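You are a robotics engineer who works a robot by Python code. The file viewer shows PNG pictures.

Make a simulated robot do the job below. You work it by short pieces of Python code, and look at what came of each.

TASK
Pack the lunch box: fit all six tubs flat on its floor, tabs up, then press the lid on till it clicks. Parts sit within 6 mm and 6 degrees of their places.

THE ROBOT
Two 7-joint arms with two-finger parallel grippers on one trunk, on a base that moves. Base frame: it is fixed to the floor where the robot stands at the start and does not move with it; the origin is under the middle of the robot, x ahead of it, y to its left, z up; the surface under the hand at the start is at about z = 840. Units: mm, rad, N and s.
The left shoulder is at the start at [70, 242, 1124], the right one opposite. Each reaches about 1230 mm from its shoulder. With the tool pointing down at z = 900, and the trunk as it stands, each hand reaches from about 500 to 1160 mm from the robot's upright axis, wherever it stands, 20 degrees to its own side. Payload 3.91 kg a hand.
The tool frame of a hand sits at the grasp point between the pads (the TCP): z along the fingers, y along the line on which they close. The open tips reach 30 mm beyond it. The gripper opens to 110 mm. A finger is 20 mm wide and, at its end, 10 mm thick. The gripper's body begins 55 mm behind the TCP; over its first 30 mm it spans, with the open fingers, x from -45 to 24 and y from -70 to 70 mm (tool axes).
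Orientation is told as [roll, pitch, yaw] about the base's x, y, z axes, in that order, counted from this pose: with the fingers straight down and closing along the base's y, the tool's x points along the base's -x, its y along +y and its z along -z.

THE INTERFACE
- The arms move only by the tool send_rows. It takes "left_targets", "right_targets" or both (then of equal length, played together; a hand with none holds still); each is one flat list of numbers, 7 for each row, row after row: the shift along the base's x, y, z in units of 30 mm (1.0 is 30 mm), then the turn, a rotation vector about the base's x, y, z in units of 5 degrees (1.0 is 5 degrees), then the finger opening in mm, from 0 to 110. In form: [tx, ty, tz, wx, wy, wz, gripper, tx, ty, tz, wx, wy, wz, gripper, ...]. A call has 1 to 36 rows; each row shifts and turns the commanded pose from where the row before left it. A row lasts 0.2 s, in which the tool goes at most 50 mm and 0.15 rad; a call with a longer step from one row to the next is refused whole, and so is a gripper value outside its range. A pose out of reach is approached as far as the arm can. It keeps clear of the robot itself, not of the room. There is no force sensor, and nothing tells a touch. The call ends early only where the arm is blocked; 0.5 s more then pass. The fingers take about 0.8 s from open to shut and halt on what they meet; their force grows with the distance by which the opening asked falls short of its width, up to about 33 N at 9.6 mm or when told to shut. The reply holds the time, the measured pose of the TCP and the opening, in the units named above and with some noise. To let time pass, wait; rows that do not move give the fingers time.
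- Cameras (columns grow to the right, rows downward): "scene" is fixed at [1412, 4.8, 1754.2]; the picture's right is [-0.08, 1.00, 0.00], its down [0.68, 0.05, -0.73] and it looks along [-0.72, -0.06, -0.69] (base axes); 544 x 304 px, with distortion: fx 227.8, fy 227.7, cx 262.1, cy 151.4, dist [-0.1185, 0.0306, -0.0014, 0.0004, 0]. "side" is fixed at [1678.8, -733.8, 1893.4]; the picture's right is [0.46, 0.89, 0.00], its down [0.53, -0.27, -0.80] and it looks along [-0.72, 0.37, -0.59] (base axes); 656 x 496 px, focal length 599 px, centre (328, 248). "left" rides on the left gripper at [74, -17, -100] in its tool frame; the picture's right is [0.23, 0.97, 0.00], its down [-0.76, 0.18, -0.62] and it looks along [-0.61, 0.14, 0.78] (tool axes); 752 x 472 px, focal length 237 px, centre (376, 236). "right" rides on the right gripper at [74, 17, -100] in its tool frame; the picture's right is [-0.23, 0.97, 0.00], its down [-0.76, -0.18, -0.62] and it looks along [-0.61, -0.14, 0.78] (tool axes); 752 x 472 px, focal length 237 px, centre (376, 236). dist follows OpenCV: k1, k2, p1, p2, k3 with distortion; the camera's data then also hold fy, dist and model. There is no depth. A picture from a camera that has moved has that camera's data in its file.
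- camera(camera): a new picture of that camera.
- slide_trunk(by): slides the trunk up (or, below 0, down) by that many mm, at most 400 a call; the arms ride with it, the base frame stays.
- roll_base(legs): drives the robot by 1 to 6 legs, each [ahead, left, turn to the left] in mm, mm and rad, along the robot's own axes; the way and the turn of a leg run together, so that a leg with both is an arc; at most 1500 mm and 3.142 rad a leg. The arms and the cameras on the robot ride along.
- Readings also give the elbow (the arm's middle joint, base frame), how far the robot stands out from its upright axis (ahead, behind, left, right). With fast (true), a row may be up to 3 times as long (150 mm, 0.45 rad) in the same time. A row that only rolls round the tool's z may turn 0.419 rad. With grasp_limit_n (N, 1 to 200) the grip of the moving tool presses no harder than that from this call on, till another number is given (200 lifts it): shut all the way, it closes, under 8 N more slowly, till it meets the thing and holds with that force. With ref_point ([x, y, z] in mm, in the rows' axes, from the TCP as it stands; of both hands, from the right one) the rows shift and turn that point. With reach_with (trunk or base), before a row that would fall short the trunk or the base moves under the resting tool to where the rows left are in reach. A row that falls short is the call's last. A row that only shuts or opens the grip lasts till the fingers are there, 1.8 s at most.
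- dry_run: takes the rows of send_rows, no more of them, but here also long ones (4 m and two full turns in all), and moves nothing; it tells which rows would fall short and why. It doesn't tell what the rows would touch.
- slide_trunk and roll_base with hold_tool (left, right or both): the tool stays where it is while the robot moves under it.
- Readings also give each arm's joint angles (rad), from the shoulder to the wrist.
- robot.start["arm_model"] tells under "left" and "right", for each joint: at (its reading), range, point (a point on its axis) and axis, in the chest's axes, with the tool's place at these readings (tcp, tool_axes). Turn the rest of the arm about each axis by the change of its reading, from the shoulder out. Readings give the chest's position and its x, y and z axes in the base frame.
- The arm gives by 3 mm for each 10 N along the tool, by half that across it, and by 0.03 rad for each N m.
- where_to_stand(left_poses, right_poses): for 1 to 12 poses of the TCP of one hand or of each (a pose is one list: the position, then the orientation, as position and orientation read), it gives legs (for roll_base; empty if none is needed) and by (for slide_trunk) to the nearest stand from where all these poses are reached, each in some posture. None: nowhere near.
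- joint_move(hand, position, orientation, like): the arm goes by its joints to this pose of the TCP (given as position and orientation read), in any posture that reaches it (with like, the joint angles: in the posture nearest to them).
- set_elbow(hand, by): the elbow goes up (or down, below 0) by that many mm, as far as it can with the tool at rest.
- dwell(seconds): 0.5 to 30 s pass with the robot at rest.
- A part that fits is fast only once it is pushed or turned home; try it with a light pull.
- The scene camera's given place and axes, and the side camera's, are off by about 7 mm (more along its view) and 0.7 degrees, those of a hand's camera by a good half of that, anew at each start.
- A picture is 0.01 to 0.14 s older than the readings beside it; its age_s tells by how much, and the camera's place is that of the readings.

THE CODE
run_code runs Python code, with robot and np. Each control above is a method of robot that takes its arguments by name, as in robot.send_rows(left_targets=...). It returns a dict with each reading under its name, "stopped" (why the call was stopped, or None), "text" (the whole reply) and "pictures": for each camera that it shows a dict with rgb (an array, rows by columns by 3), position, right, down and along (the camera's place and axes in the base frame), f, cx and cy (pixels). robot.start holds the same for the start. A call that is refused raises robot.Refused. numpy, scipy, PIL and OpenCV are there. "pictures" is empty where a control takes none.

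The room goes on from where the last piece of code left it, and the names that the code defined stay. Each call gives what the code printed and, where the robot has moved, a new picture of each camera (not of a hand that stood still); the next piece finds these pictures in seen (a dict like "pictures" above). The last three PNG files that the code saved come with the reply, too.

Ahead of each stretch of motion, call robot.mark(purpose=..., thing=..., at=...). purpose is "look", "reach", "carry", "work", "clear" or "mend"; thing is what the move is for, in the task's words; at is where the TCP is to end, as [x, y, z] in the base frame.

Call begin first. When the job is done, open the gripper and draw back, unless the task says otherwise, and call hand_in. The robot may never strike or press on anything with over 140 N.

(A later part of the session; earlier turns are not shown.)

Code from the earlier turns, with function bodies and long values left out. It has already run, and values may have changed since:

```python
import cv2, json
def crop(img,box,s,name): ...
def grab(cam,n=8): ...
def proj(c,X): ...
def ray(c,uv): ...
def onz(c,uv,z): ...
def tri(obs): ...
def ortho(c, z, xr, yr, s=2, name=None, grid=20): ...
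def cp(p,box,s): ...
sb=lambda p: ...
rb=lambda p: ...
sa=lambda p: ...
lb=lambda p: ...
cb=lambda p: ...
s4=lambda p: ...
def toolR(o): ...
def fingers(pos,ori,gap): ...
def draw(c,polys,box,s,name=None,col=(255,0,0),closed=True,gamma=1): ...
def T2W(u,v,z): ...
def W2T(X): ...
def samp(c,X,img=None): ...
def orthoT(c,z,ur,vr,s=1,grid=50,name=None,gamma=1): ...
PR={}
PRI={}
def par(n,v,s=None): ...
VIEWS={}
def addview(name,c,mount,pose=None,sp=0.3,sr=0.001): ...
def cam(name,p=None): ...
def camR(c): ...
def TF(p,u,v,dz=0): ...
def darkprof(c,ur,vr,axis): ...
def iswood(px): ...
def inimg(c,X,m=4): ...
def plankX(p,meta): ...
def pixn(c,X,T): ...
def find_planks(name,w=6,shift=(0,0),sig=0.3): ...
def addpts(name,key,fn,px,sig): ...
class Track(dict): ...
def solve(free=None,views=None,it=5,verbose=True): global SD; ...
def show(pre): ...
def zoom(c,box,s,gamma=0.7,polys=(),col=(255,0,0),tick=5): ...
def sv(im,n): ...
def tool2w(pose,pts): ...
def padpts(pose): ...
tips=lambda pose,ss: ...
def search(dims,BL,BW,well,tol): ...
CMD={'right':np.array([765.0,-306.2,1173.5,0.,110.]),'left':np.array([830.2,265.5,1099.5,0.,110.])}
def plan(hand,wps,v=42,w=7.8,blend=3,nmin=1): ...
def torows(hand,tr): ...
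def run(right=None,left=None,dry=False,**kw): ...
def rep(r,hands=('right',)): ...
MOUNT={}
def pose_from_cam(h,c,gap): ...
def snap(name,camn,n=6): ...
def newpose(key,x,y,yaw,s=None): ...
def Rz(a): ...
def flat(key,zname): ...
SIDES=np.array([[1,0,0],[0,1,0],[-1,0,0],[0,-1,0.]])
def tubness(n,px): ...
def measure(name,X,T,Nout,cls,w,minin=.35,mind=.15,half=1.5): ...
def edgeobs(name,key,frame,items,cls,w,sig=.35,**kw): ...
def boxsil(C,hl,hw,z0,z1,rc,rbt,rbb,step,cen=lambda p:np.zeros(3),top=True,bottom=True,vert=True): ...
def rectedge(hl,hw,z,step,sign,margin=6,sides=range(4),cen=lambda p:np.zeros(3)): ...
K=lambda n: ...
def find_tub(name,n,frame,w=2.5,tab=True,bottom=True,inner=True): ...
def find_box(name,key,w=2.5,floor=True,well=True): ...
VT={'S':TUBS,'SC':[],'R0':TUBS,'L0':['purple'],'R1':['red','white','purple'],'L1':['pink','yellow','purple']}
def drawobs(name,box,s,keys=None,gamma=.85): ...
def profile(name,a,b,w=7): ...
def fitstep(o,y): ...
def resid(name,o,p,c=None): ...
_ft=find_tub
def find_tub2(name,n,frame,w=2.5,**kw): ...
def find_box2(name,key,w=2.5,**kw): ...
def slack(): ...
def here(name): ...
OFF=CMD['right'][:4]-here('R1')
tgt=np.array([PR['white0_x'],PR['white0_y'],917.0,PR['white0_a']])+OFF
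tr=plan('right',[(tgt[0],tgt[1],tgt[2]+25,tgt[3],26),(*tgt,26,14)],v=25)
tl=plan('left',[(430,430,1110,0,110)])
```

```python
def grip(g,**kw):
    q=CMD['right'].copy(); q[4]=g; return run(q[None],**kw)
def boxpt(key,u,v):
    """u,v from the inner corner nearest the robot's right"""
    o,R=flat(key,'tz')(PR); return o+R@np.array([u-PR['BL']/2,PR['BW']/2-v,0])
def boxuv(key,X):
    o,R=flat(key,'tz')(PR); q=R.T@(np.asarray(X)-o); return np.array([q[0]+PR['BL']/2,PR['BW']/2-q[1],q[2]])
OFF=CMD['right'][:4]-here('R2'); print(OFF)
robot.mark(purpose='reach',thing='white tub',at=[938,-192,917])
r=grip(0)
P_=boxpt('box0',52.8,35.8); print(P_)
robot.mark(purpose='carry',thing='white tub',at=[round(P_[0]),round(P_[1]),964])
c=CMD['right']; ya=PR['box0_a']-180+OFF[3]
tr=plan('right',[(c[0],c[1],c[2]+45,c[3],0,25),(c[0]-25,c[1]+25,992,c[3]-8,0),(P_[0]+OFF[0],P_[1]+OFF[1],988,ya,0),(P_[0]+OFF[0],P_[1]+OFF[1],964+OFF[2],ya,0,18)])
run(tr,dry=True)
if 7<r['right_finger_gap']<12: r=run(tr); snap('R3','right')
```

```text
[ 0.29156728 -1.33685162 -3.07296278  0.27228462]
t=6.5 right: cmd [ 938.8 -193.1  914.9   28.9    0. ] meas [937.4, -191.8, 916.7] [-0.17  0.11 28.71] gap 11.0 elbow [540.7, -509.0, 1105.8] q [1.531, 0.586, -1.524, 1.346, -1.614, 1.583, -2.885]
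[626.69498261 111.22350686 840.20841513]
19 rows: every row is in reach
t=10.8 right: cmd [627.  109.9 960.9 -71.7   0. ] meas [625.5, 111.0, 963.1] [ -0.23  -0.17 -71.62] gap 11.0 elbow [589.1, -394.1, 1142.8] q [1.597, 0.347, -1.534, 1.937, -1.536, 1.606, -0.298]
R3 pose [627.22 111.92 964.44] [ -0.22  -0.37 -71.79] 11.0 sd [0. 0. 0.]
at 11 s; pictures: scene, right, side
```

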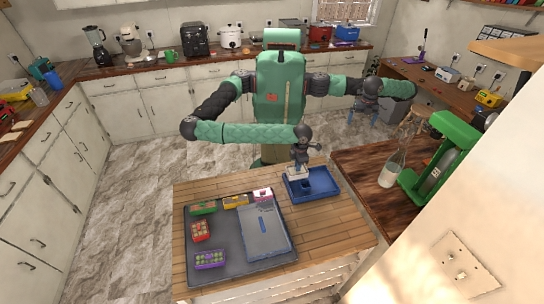

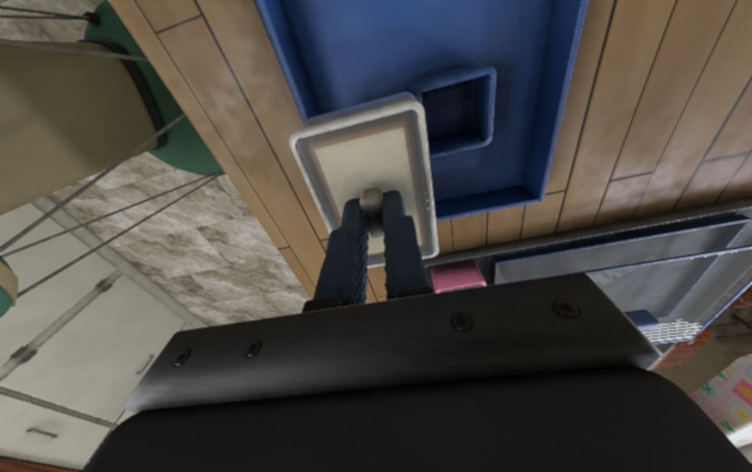

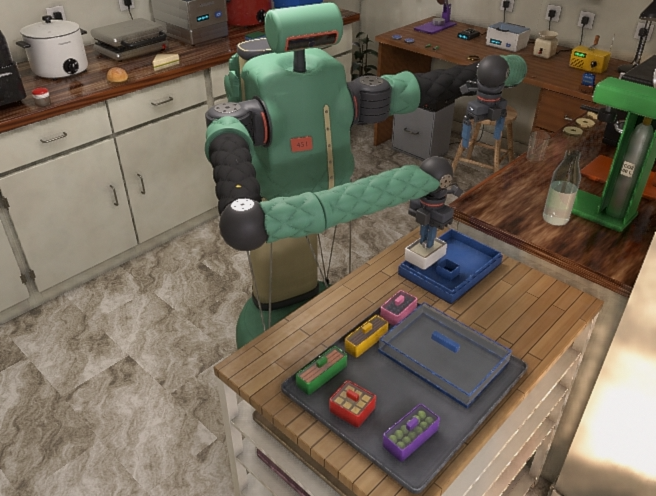

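```python
def toolpose(name,p):
    V=VIEWS[name]; c=V['c']; R=V.get('R'); R=camR(c) if R is None else R
    t=np.array([p[f'{name}_vt{i}'] for i in range(3)]); r=np.array([p[f'{name}_vr{i}'] for i in range(3)])
    R2=cv2.Rodrigues(r)[0].T@R; pos=np.asarray(c['position'])+R.T@t; tm,Rm=MOUNT[V['m']]; Rt=R2.T@Rm
    return pos-Rt@tm,Rt@np.diag([-1.,1,-1])
def newheld(key,dz,dx=0):
    par(key+'_dx',dx,2); par(key+'_dy',0,1); par(key+'_dz',dz,.7); par(key+'_rx',0,.005); par(key+'_ry',0,.01); par(key+'_rz',0,.01)
def held(key,name):
    def f(p):
        o,R=toolpose(name,p); return o+R@np.array([p[key+'_dx'],p[key+'_dy'],p[key+'_dz']]),R@cv2.Rodrigues(np.array([p[key+'_rx'],p[key+'_ry'],p[key+'_rz']]))[0]
    return f
def occl(name,frame,hl,hw,z0,z1,grow=2.5):
    o,R=frame(PR); P8=o+np.array([[a*hl,b*hw,z] for a in(-1,1) for b in(-1,1) for z in(z0,z1)])@R.T
    return cv2.convexHull(proj(cam(name),P8).astype(np.float32)),grow
def gripmask(name):
    V=VIEWS[name]; o,R=toolpose(name,PR); g=V['pose'][2]/2; out=[]
    for s in(-1,1):
        for (y1,z0) in((10,-30),(18,-5)):
            P8=o+np.array([[x,s*(g+y),z] for x in(-10,10) for y in(0,y1) for z in(z0,55)])@R.T; out.append((cv2.convexHull(proj(cam(name),P8).astype(np.float32)),3))
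    out.append((np.array([[[170,330]],[[583,270]],[[752,440]],[[752,472]],[[40,472]]],np.float32),3)); return out
def cull(name,keys,masks):
    for k in list(VIEWS[name]['obs']):
        if not any(k==x or (x.endswith('*') and k.startswith(x[:-1])) for x in keys): continue
        ob=VIEWS[name]['obs'][k]; ok=np.array([all(cv2.pointPolygonTest(h,(float(q[0]),float(q[1])),True)<-g for h,g in masks) for q in ob['px']])
        if ok.all(): continue
        if ok.sum()<3: del VIEWS[name]['obs'][k]; continue
        ob['fn']=(lambda p,f=ob['fn'],ok=ok:f(p)[ok]); ob['px']=ob['px'][ok]; ob['n']=ob['n'][ok]
        if 'ids' in ob: ob['ids']=ob['ids'][ok]
        if np.ndim(ob['sig']): ob['sig']=ob['sig'][ok]
        if 'bias' in ob: ob['bias']=(lambda p,f=ob['bias'],ok=ok:f(p)[ok])
def tubmask(name,n,fr): return occl(name,fr,PR[n+'_L']/2,PR[n+'_W']/2,0,PR['H'])
newheld('whiteH',PR['zt']-918.0)
print(find_planks('R3',3))
for w in(4,2):
    fr=held('whiteH','R3'); print(find_tub2('R3','white',fr,w),find_box2('R3','box0',w)); gm=gripmask('R3')
    cull('R3',['white*'],gm); cull('R3',['box*','well*','plank'],gm+[tubmask('R3','white',fr)])
    solve(verbose=False)
def res(name): print(' '.join(f"{k}:{len(o['px'])}/{np.median(abs(resid(name,o,PR)*o['sig']))*1.48:.2f}" for k,o in VIEWS[name]['obs'].items()))
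res('R3')
for m in ['H','z','right','whiteH','white_','B','b','w','tz','R3']: show(m)
slack()
sv(drawobs('R3',(240,0,600,280),5,gamma=.6),'a.png'); sv(zoom(cam('R3'),(400,50,520,170),12,gamma=.55),'b.png')
```

```text
(41, 1)
(36, 34) [33, 34, 24, 21]
(36, 38) [29, 33, 21, 17]
plank:40/0.15 white:31/0.19 white_in:35/0.52 box_out:29/0.33 box_in:30/0.23 well_in:18/0.20 box_fl:16/0.61
H=37.82±0.59
zt=845.87±0.58 zr=40.04±0.18 zl=33.17±0.36 zf=11.75±0.32 zw=42.03±0.52
right_t0=0.64±0.19 right_r0=0.0151 right_t1=-3.32±0.34 right_r1=-0.0043 right_t2=6.39±0.44 right_r2=0.0020
whiteH_dx=0.45±0.31 whiteH_dy=-0.18±0.24 whiteH_dz=-71.97±0.56 whiteH_rx=0.0027 whiteH_ry=0.0008 whiteH_rz=0.0033
white_L=102.92±0.18 white_W=70.90±0.11
BL=231.60±0.28 BW=163.61±0.17
box0_x=651.19±0.23 box0_y=185.54±0.22 box0_a=108.03±0.05 bt=3.40±0.20 be=4.66±0.22 bias_far=0.37±0.07 bias_box=0.0940
white0_x=938.55±0.26 white0_y=-191.95±0.13 white0_a=28.91±0.07 white_L=102.92±0.18 white_W=70.90±0.11 wx=-36.52±0.22 wy=-14.91±0.20 wL=48.12±2.67 wW=50.00±2.67 wt=3.77±1.34 whiteH_dx=0.45±0.31 whiteH_dy=-0.18±0.24 whiteH_dz=-71.97±0.56 whiteH_rx=0.0027 whiteH_ry=0.0008 whiteH_rz=0.0033
tz=839.99±0.51
R3_vt0=-0.27±0.23 R3_vr0=0.0004 R3_vt1=-0.0635 R3_vr1=-0.0013 R3_vt2=0.26±0.21 R3_vr2=0.0003
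well u 55.2 103.3 v 71.7 121.7
  u white+green 1.5
  u pink+yellow+purple 4.4
  u pink|well 1.1
  u well|red+purple 3.5
  v white+pink 2.5
  v white|well 0.8
  v well|yellow 0.6
  v green+red+yellow 2.9
  v green+purple 2.6
at 11 s; pictures: a.png, b.png
```

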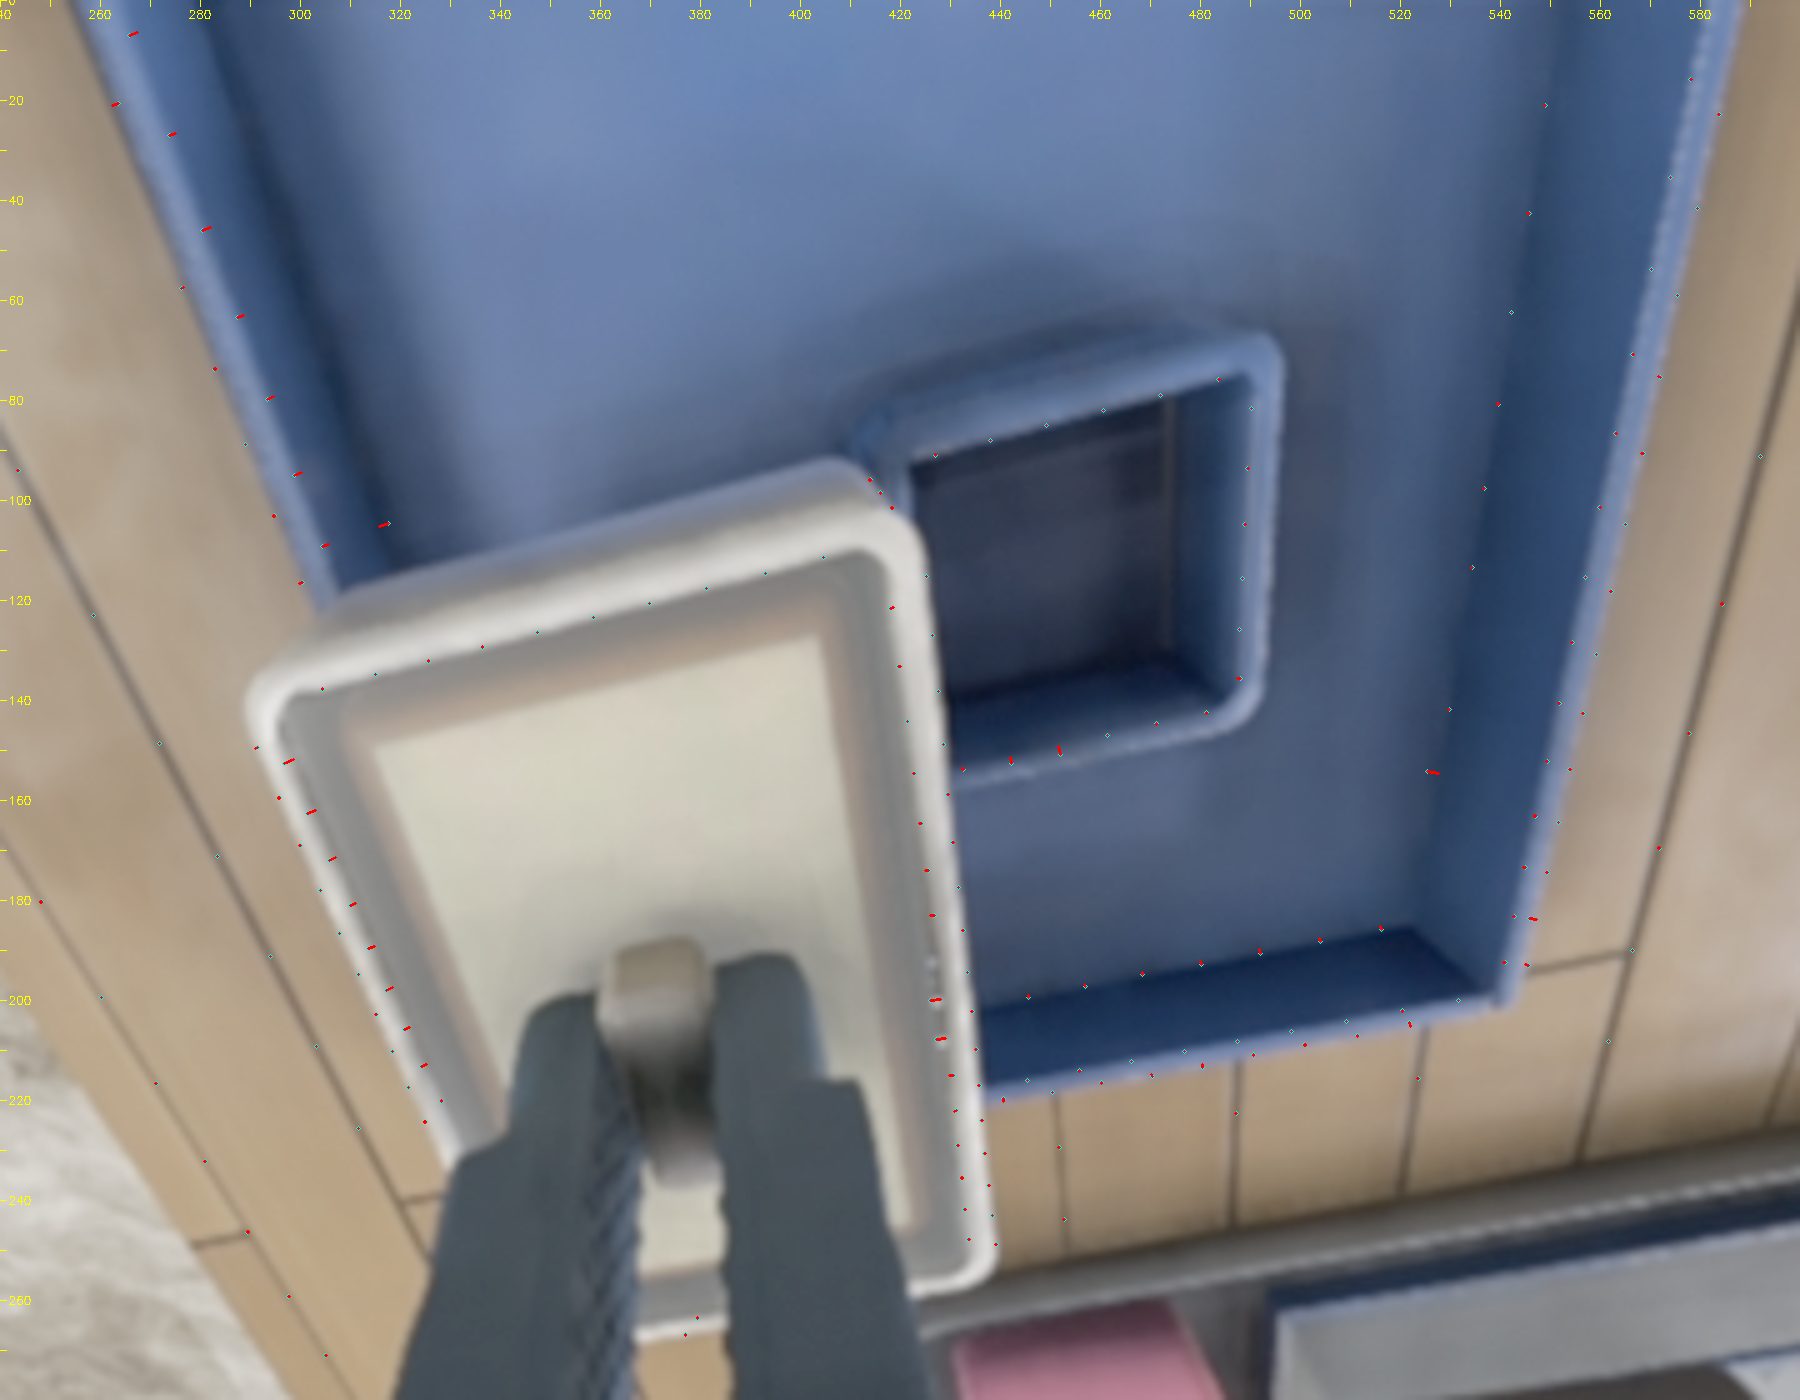

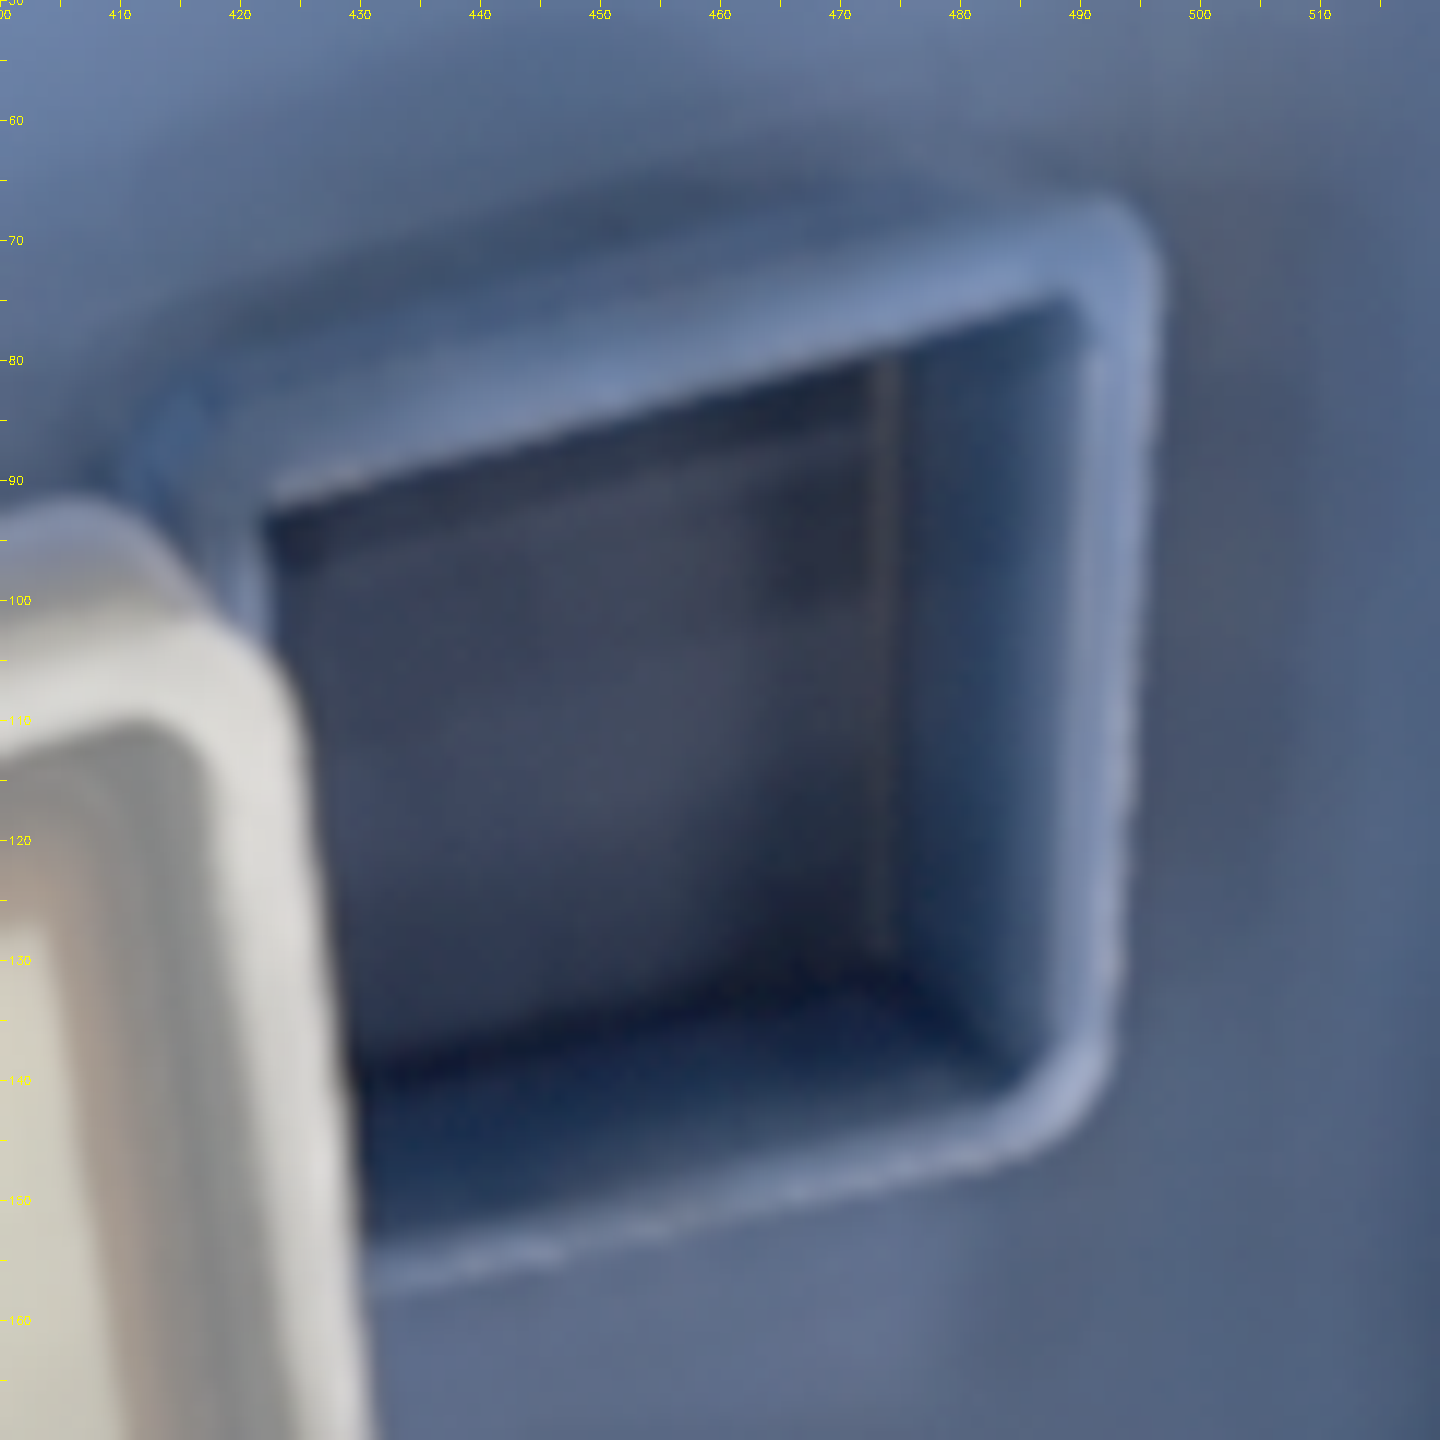

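```python
def find_wellout(name,key,w=2,sides=None):
    frame=flat(key,'tz'); o,R=frame(PR); C=R.T@(cam(name)['position']-o); wc=lambda p:np.array([p['wx'],p['wy'],0])
    sides=sides or [k for k in range(4) if (C-wc(PR))@SIDES[k]<15]
    return edgeobs(name,'well_out',frame,rectedge(lambda p:p['wL']/2,lambda p:p['wW']/2,lambda p:p['zw']-.7,5,1,7,sides,cen=wc),'lum',w,sig=.4,minin=.2,mind=.04)
def sideres(name,pre=('box','well')):
    for k,o in VIEWS[name]['obs'].items():
        if k.startswith(pre) and 'ids' in o:
            r=resid(name,o,PR)*o['sig']; print(' ',name,k,{int(i):(int((o['ids']==i).sum()),round(float(np.median(r[o['ids']==i])),2)) for i in np.unique(o['ids'])})
print(find_wellout('R3','box0'),find_wellout('L1','box0')); cull('R3',['well_out'],gm+[tubmask('R3','white',fr)]); cull('L1',['well*','box*'],gripmask('L1'))
solve(verbose=False); sideres('R3'); sideres('L1'); sideres('S'); sideres('R3',('white',)); sideres('R2',('white','red'))
for m in ['z','B','b','w']: show(m)
slack()
def where(n,fr,bkey):
    o,R=fr(PR); L,W=PR[n+'_L']/2,PR[n+'_W']/2; cs=np.array([boxuv(bkey,o+R@[a*L,b*W,0]) for a in(-1,1) for b in(-1,1)])
    a=(np.degrees(np.arctan2(R[1,0],R[0,0]))-PR[bkey+'_a']+45)%90-45; c=boxuv(bkey,o)
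    print(f'{n}: centre u,v,z',np.round(c,2),'angle',round(a,2),'u',np.round([cs[:,0].min(),cs[:,0].max()],1),'v',np.round([cs[:,1].min(),cs[:,1].max()],1),'z',np.round([cs[:,2].min(),cs[:,2].max()],1),'top centre',np.round(boxuv(bkey,o+R[:,2]*PR['H'])[:2],2)); return c,a
where('white',held('whiteH','R3'),'box0')
```

```text
13 13
  R3 box_out {1: (6, 0.23), 2: (9, 0.17), 3: (14, -0.13)}
  R3 box_in {1: (7, 1.42), 2: (9, -0.1), 3: (14, 0.03)}
  R3 well_in {0: (6, -0.02), 2: (6, 0.26), 3: (6, -0.18)}
  R3 box_fl {1: (1, 2.02), 2: (7, -0.57), 3: (8, -0.15)}
  R3 well_out {0: (6, -0.02), 1: (6, -0.07)}
  L1 box_out {0: (20, 0.16), 1: (29, -0.69), 2: (18, -0.3), 3: (16, -0.21)}
  L1 box_in {0: (18, 0.12), 1: (27, -0.34), 2: (18, -0.09), 3: (16, -0.36)}
  L1 well_in {0: (6, 0.15), 1: (6, -0.04), 2: (6, -0.14), 3: (5, -0.03)}
  L1 box_fl {0: (15, -0.39), 1: (13, 0.25)}
  L1 well_out {0: (7, 0.09), 1: (4, 0.06)}
  S box_out {0: (19, 0.56), 1: (28, 0.49), 2: (20, 0.17), 3: (29, -0.29)}
  S box_in {0: (18, 0.17), 1: (27, 0.53), 2: (11, -0.06), 3: (25, -0.14)}
  S well_in {0: (6, -0.09), 1: (6, 0.27), 2: (6, -0.25), 3: (5, -0.23)}
  S box_fl {0: (14, -0.2), 1: (16, 0.99)}
  R3 white {0: (1, 0.13), 1: (17, -0.01), 2: (3, -0.2), 5: (10, 0.08)}
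  R3 white_in {0: (1, 0.31), 1: (15, -0.2), 2: (10, -0.02), 3: (9, 1.23)}
  R2 white {0: (7, 0.12), 1: (15, 0.09), 2: (3, -0.19), 3: (11, -0.1), 4: (3, 0.06), 5: (10, 0.13)}
  R2 white_in {0: (7, 0.52), 1: (12, 0.36), 2: (10, -0.24), 3: (9, 0.65)}
  R2 red {0: (10, -0.28), 1: (3, 0.62), 2: (12, 0.11), 3: (11, 0.04), 4: (3, 0.06), 5: (11, -0.22)}
  R2 red_in {0: (10, -0.63), 1: (11, 0.43), 2: (10, 0.05), 3: (11, -0.49)}
  R2 red_tab {0: (2, 0.03), 1: (3, -0.07), 2: (5, 1.23), 4: (3, -0.23), 5: (5, -1.17)}
zt=845.87±0.58 zr=40.04±0.18 zl=33.16±0.36 zf=11.81±0.33 zw=41.97±0.51
BL=231.58±0.28 BW=163.60±0.17
box0_x=651.20±0.23 box0_y=185.52±0.22 box0_a=108.03±0.05 bt=3.39±0.20 be=4.68±0.23 bias_far=0.37±0.07 bias_box=0.0860
white0_x=938.55±0.26 white0_y=-191.95±0.13 white0_a=28.91±0.07 white_L=102.92±0.18 white_W=70.90±0.11 wx=-36.47±0.22 wy=-14.95±0.19 wL=48.03±0.24 wW=50.04±0.31 wt=3.76±0.11 whiteH_dx=0.44±0.31 whiteH_dy=-0.18±0.24 whiteH_dz=-71.97±0.56 whiteH_rx=0.0027 whiteH_ry=0.0008 whiteH_rz=0.0033
well u 55.3 103.3 v 71.7 121.8
  u white+green 1.5
  u pink+yellow+purple 4.4
  u pink|well 1.2
  u well|red+purple 3.5
  v white+pink 2.5
  v white|well 0.8
  v well|yellow 0.5
  v green+red+yellow 2.9
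  v green+purple 2.6
white: centre u,v,z [52.39 35.26 52.22] angle 0.31 u [  0.7 104. ] v [-0.5 71. ] z [51.9 52.5] top centre [52.58 35.33]
at 11 s; pictures: none, as the robot has not moved
```

```python
def nudge(du=0,dv=0,dz=0,da=0,bkey=None,gap=None,base=None):
    bkey=bkey or BOX; d=boxpt(bkey,du,dv)-boxpt(bkey,0,0); q=(CMD['right'] if base is None else np.array(base)).copy(); q[:2]+=d[:2]; q[2]+=dz; q[3]+=da
    if gap is not None: q[4]=gap
    return q
BOX='box0'
robot.mark(purpose='carry',thing='white tub',at=[627,112,956])
r=run(plan('right',[nudge(.6,.6,-8.5,-.3)],v=6,blend=2))
def lookheld(name,n,hkey,bkey,others=(),free=None,w=3):
    snap(name,'right'); find_planks(name,3); fr=held(hkey,name); gm=gripmask(name)
    for ww in(w,2):
        find_tub2(name,n,fr,ww); find_box2(name,bkey,ww,floor=not others); find_wellout(name,bkey,ww); cull(name,[n+'*'],gm); tm=tubmask(name,n,fr)
        om={m:tubmask(name,m,flat(k,'zp')) for m,k in others}
        for m,k in others: find_tub2(name,m,flat(k,'zp'),ww,bottom=False); cull(name,[m+'*'],gm+[tm])
        cull(name,['box*','well*','plank'],gm+[tm]+[(h,1.5) for h,g in om.values()])
        solve(free=free or (lambda x:x.startswith((name+'_',hkey,bkey)+tuple(k for m,k in others))),verbose=False,it=4)
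    res(name); show(hkey); show(name+'_'); show(bkey); return where(n,fr,bkey)
lookheld('R4','white','whiteH','box0'); sideres('R4')
```

```text
t=11.6 right: cmd [627.4 110.6 952.4 -72.    0. ] meas [626.5, 112.7, 953.6] [ -0.34  -0.23 -72.19] gap 11.0 elbow [589.5, -391.3, 1135.7] q [1.588, 0.346, -1.541, 1.936, -1.546, 1.599, -0.29]
R4 pose [627.43 112.25 956.33] [ -0.3   -0.42 -72.23] 11.0 sd [0. 0. 0.]
plank:38/0.10 white:34/0.19 white_in:36/0.53 box_out:30/0.64 box_in:30/0.25 well_in:18/0.24 box_fl:16/0.48 well_out:13/0.12
whiteH_dx=0.41±0.10 whiteH_dy=-0.13±0.13 whiteH_dz=-71.93±0.11 whiteH_rx=0.0045 whiteH_ry=0.0013 whiteH_rz=0.0033
R4_vt0=0.0344 R4_vr0=0.0016 R4_vt1=-0.62±0.12 R4_vr1=-0.0021 R4_vt2=0.29±0.08 R4_vr2=0.0005
box0_x=651.17±0.03 box0_y=185.49±0.04 box0_a=108.07±0.03
white: centre u,v,z [53.23 35.82 43.68] angle -0.21 u [  1.6 104.8] v [ 0.2 71.5] z [43.4 44. ] top centre [53.38 35.88]
  R4 box_out {1: (6, 0.82), 2: (10, 0.06), 3: (14, -0.37)}
  R4 box_in {1: (7, 1.61), 2: (9, -0.01), 3: (14, 0.11)}
  R4 well_in {0: (6, -0.13), 2: (6, -0.07), 3: (6, -0.14)}
  R4 box_fl {2: (7, -0.64), 3: (9, 0.13)}
  R4 well_out {0: (7, 0.03), 1: (6, 0.03)}
at 12 s; pictures: scene, right, side
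```

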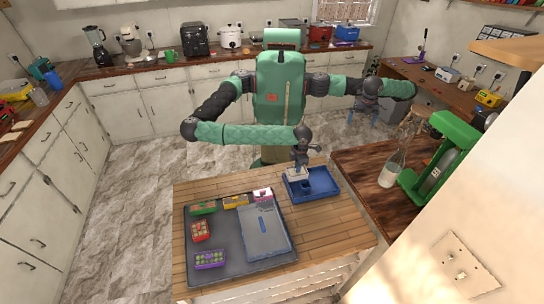

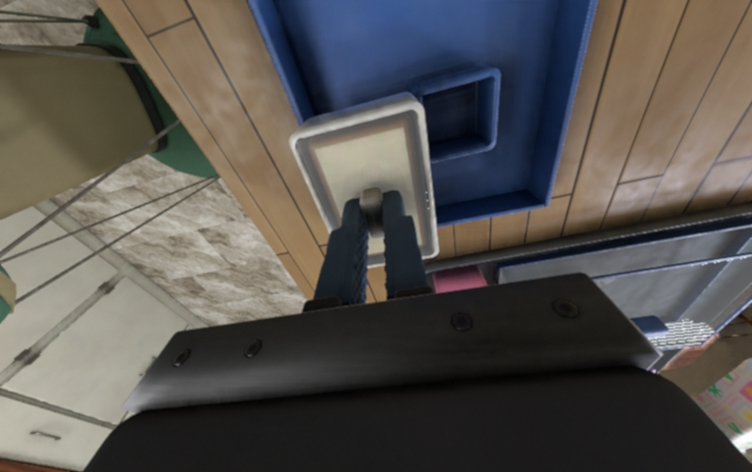

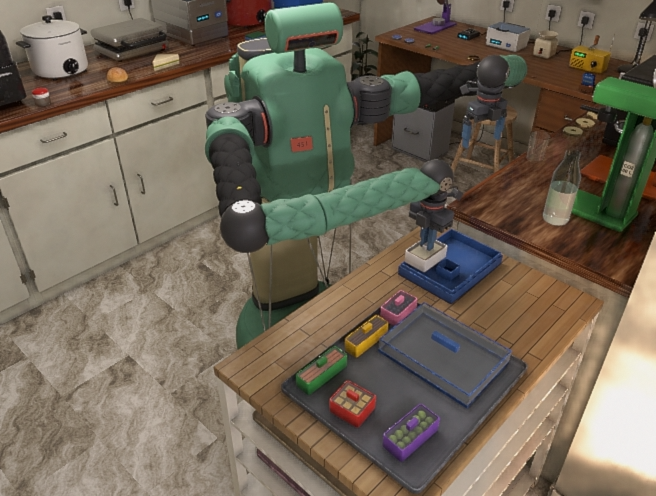

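```python
robot.mark(purpose='carry',thing='white tub',at=[627,112,946])
r=run(plan('right',[nudge(0,0,-10,.1)],v=4,blend=2))
def renew(old,new,s=None):
    for k in list(PR):
        if k.startswith(old+'_'): par(new+k[len(old):],PR[k],s if s else (PRI[k][1] if PRI[k][1]<100 else None))
    return new
renew('whiteH','whiteH2'); renew('box0','box1',.5)
lookheld('R5','white','whiteH2','box1')
```

```text
t=12.7 right: cmd [627.4 110.6 942.4 -71.9   0. ] meas [625.9, 111.4, 943.2] [ -0.23  -0.23 -72.19] gap 11.0 elbow [592.9, -392.1, 1131.0] q [1.578, 0.347, -1.55, 1.937, -1.56, 1.592, -0.291]
R5 pose [627.7  111.06 945.25] [ -0.25  -0.36 -72.21] 11.0 sd [0. 0. 0.]
plank:34/0.08 white:33/0.19 white_in:34/0.47 box_out:31/1.00 box_in:30/0.31 well_in:16/0.20 box_fl:16/0.72 well_out:13/0.16
whiteH2_dx=0.36±0.14 whiteH2_dy=-0.0488 whiteH2_dz=-71.84±0.15 whiteH2_rx=0.0055 whiteH2_ry=0.0019 whiteH2_rz=0.0030
R5_vt0=-0.0329 R5_vr0=0.0010 R5_vt1=-0.67±0.15 R5_vr1=-0.0013 R5_vt2=-0.16±0.09 R5_vr2=0.0007
box1_x=650.91±0.12 box1_y=185.34±0.13 box1_a=108.27±0.08
white: centre u,v,z [52.56 36.05 33.04] angle -0.39 u [  0.9 104.3] v [ 0.2 71.9] z [32.9 33.2] top centre [52.68 36.02]
at 13 s; pictures: scene, right, side
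```

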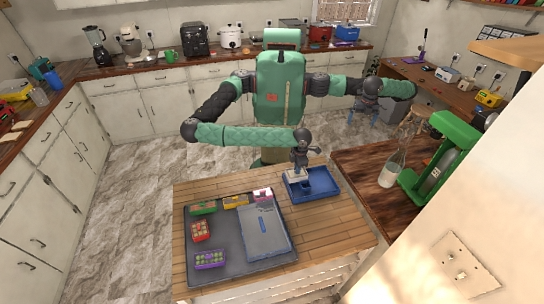

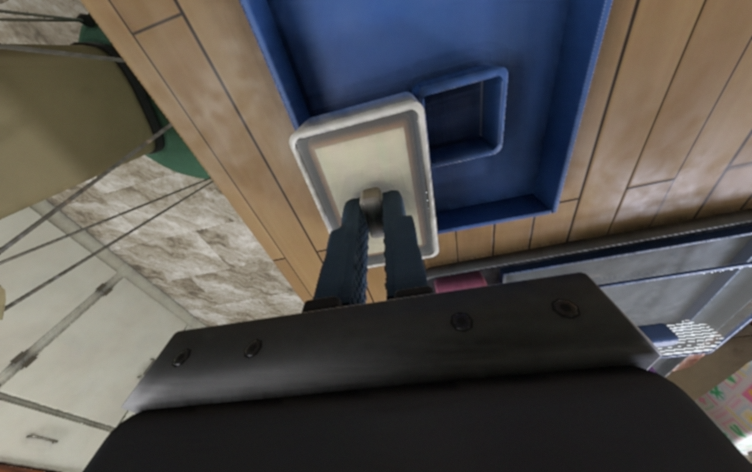

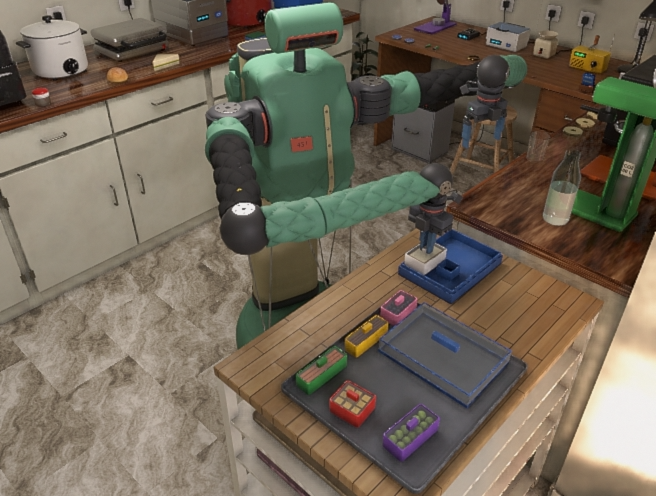

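```python
robot.mark(purpose='carry',thing='white tub',at=[627,111,922])
r=run(plan('right',[nudge(-.8,0,-24,.15)],v=8,blend=2))
renew('whiteH2','whiteH3'); renew('box1','box2',.5); BOX='box2'
lookheld('R6','white','whiteH3','box2')
sv(zoom(cam('R6'),(230,0,640,280),4,gamma=.6,tick=10),'a.png')
```

```text
t=14.2 right: cmd [627.6 109.9 918.4 -71.8   0. ] meas [626.3, 109.8, 922.7] [-6.000e-02  0.000e+00 -7.196e+01] gap 11.0 elbow [593.1, -391.2, 1115.4] q [1.553, 0.351, -1.567, 1.941, -1.592, 1.571, -0.298]
R6 pose [625.51 110.31 923.97] [-1.300e-01 -2.000e-02 -7.199e+01] 11.0 sd [0. 0. 0.]
plank:28/0.10 white:31/0.20 white_in:35/0.50 box_out:29/0.91 box_in:24/0.50 well_in:22/0.35 box_fl:18/0.82 well_out:13/0.30
whiteH3_dx=0.35±0.16 whiteH3_dy=-0.0307 whiteH3_dz=-71.76±0.15 whiteH3_rx=0.0062 whiteH3_ry=0.0017 whiteH3_rz=0.0062
R6_vt0=1.09±0.18 R6_vr0=0.0015 R6_vt1=-0.44±0.20 R6_vr1=0.0012 R6_vt2=0.26±0.17 R6_vr2=0.0010
box2_x=650.82±0.14 box2_y=185.57±0.26 box2_a=108.15±0.09
white: centre u,v,z [51.88 35.52 11.62] angle 0.21 u [  0.3 103.5] v [-0.1 71.2] z [11.3 11.9] top centre [51.79 35.31]
at 14 s; pictures: scene, right, side, a.png
```

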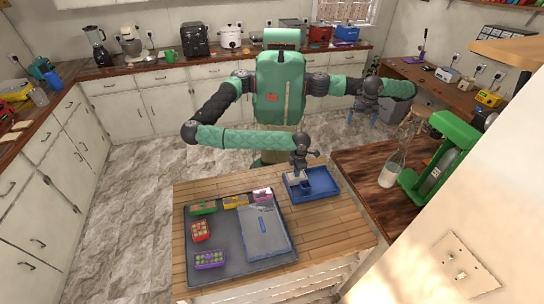

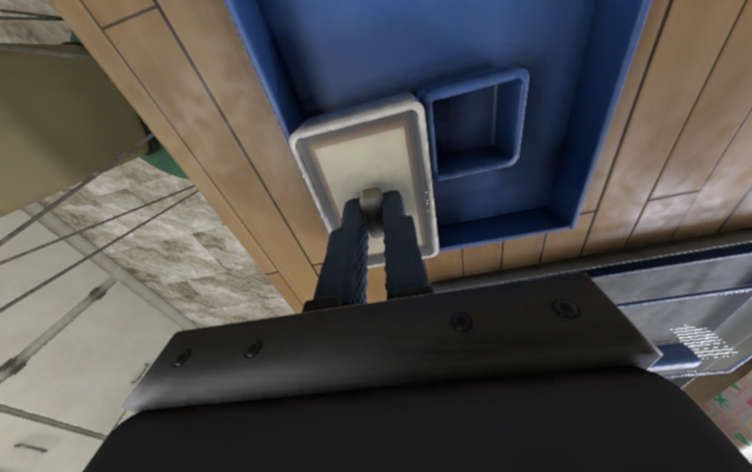

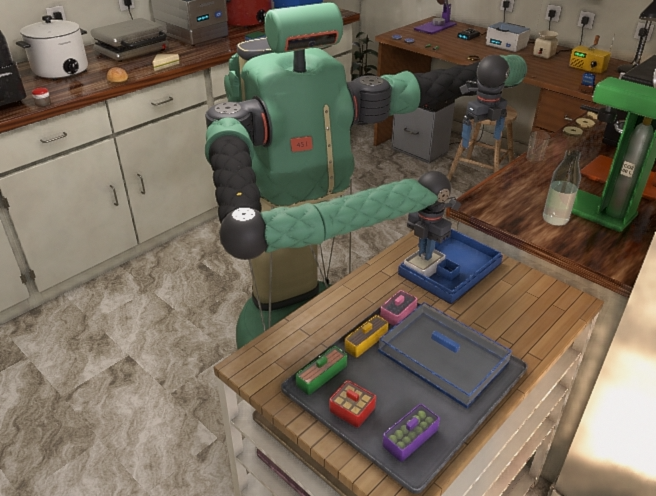

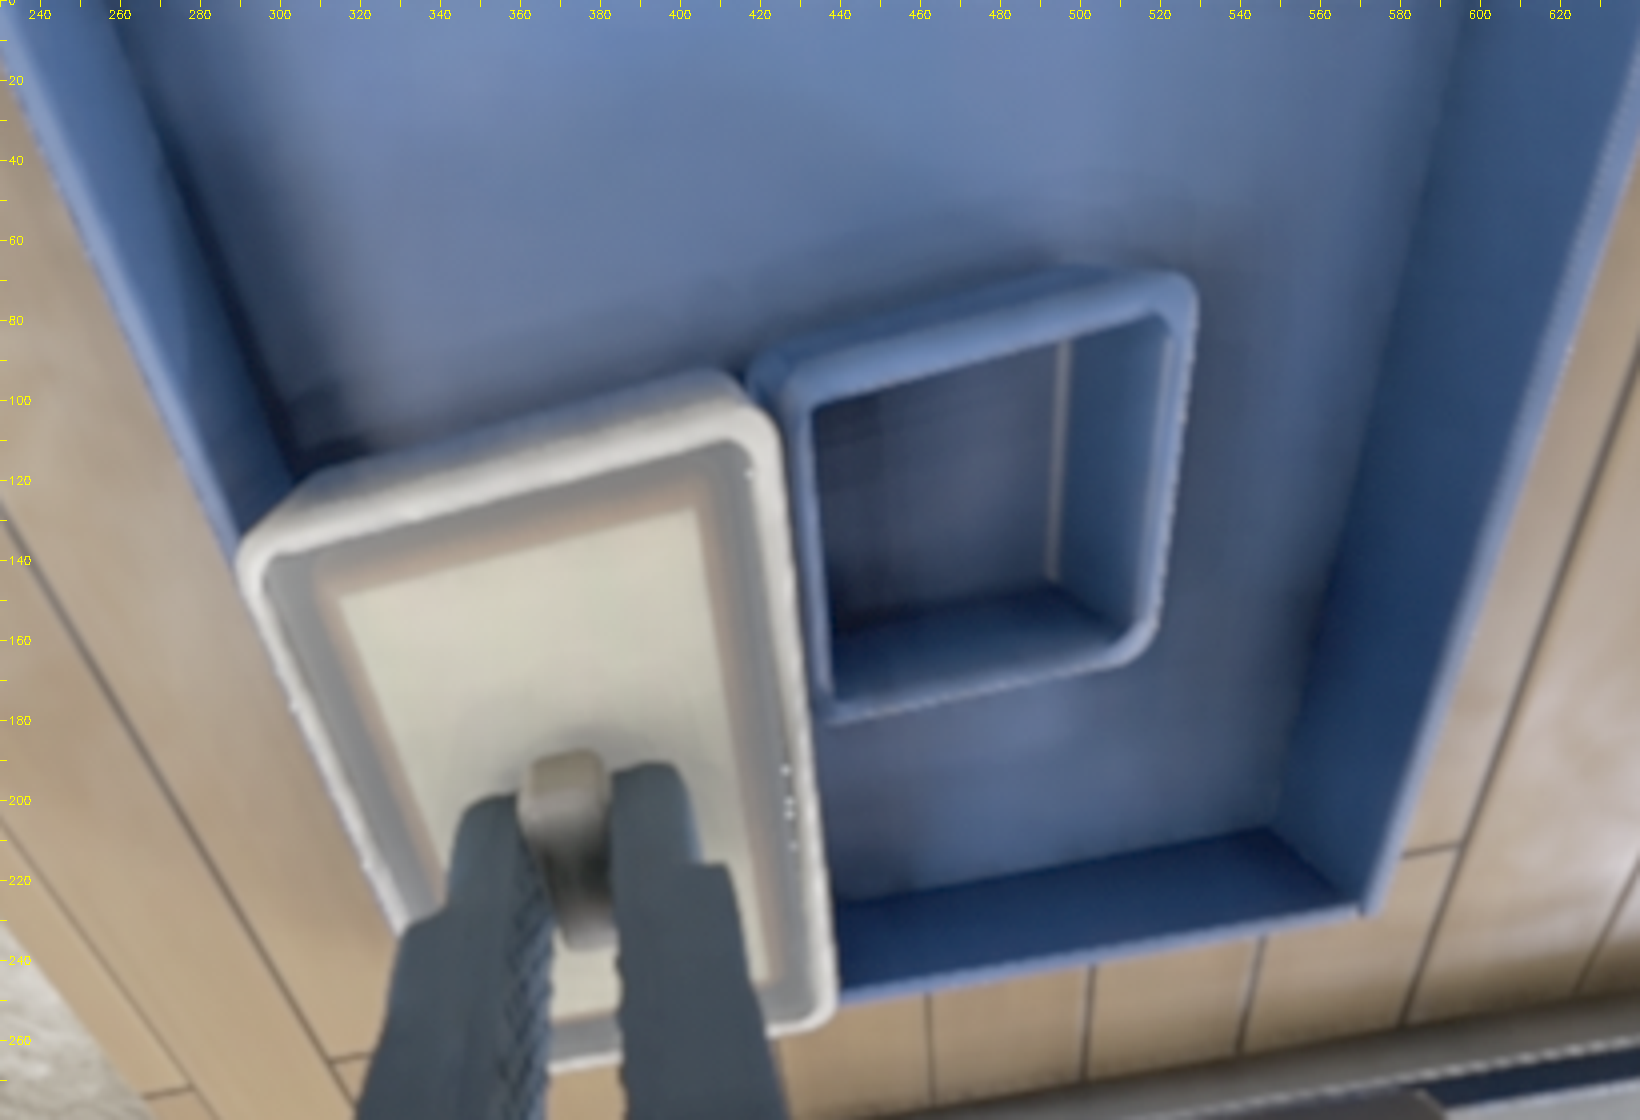

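```python
for k in PRI:
    if '_vt' in k: PRI[k]=(0,.6)
    if '_vr' in k: PRI[k]=(0,.002)
addview.__defaults__=(None,.6,.002)
par('zp',PR['tz']+11.7,.5)
o,R=held('whiteH3','R6')(PR); newpose('white1',o[0],o[1],np.degrees(np.arctan2(R[1,0],R[0,0])),1.0)
OFF=np.array([.3,-1.3,-3.2,.2])
def goto_tub(n,yaw=None,zup=968):
    c=CMD['right'].copy(); x,y,a=PR[n+'0_x']+OFF[0],PR[n+'0_y']+OFF[1],PR[n+'0_a']+OFF[3]; z=917+OFF[2]
    return plan('right',[(c[0],c[1],c[2]+28,c[3],26,20),(c[0]+.08*(x-c[0]),c[1]+.08*(y-c[1]),zup,c[3]+.05*(a-c[3]),26),(x+.06*(c[0]-x),y+.06*(c[1]-y),zup,a,26),(x,y,z+32,a,26),(x,y,z,a,26,13)])
robot.mark(purpose='clear',thing='white tub',at=[627,110,950])
r=run(nudge(dz=1.5,gap=24)[None]); 
if r['right_finger_gap']<18: r=grip(24)
robot.mark(purpose='reach',thing='green tub',at=[843,-319,917])
r=run(goto_tub('green'))
def looktray(name,ns,w=3):
    snap(name,'right'); find_planks(name,3); gm=gripmask(name)
    for ww in(w,2):
        for n in ns: find_tub2(name,n,flat(n+'0','zt'),ww)
        cull(name,['*'],gm)
        solve(free=lambda x:x.startswith((name+'_',)+tuple(ns)),verbose=False,it=4)
    res(name); show(name+'_')
    for n in ns: show(n)
    o,R=toolpose(name,PR); n=ns[0]; d=R.T@(np.array([PR[n+'0_x'],PR[n+'0_y'],PR['zt']])-o); da=PR[n+'0_a']-np.degrees(np.arctan2(R[1,0],R[0,0]))
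    print('tub in tool frame',np.round(d,2),'dyaw',round(da,2)); return d,da
d,da=looktray('R7',['green'])
sv(drawobs('R7',(230,30,520,290),5,gamma=.7),'a.png')
```

```text
t=14.9 right: cmd [627.6 109.9 919.9 -71.8  24. ] meas [627.3, 111.0, 922.5] [ -0.17   0.11 -71.85] gap 24.4 elbow [591.5, -391.8, 1116.7] q [1.553, 0.351, -1.567, 1.941, -1.592, 1.571, -0.298]
t=18.9 right: cmd [ 843.5 -320.5  913.8  -72.    26. ] meas [843.0, -320.7, 916.7] [ -0.29   0.11 -71.85] gap 26.7 elbow [446.9, -633.0, 1116.3] q [1.552, 0.876, -1.566, 1.625, -1.585, 1.559, -1.14]
R7 pose [ 843.02 -320.73  918.12] [-2.900e-01  5.000e-02 -7.183e+01] 26.7 sd [0. 0. 0.]
plank:47/0.09 green:31/0.20 green_in:29/0.60 green_tab:12/0.98
R7_vt0=0.75±0.17 R7_vr0=0.0004 R7_vt1=-0.64±0.26 R7_vr1=0.0001 R7_vt2=0.36±0.10 R7_vr2=0.0021
green0_x=843.17±0.11 green0_y=-319.41±0.15 green0_a=-72.10±0.07 green_L=126.14±0.20 green_W=42.77±0.09
tub in tool frame [-1.000e+00 -1.000e-02 -7.154e+01] dyaw -0.18
at 19 s; pictures: scene, right, side, a.png
```

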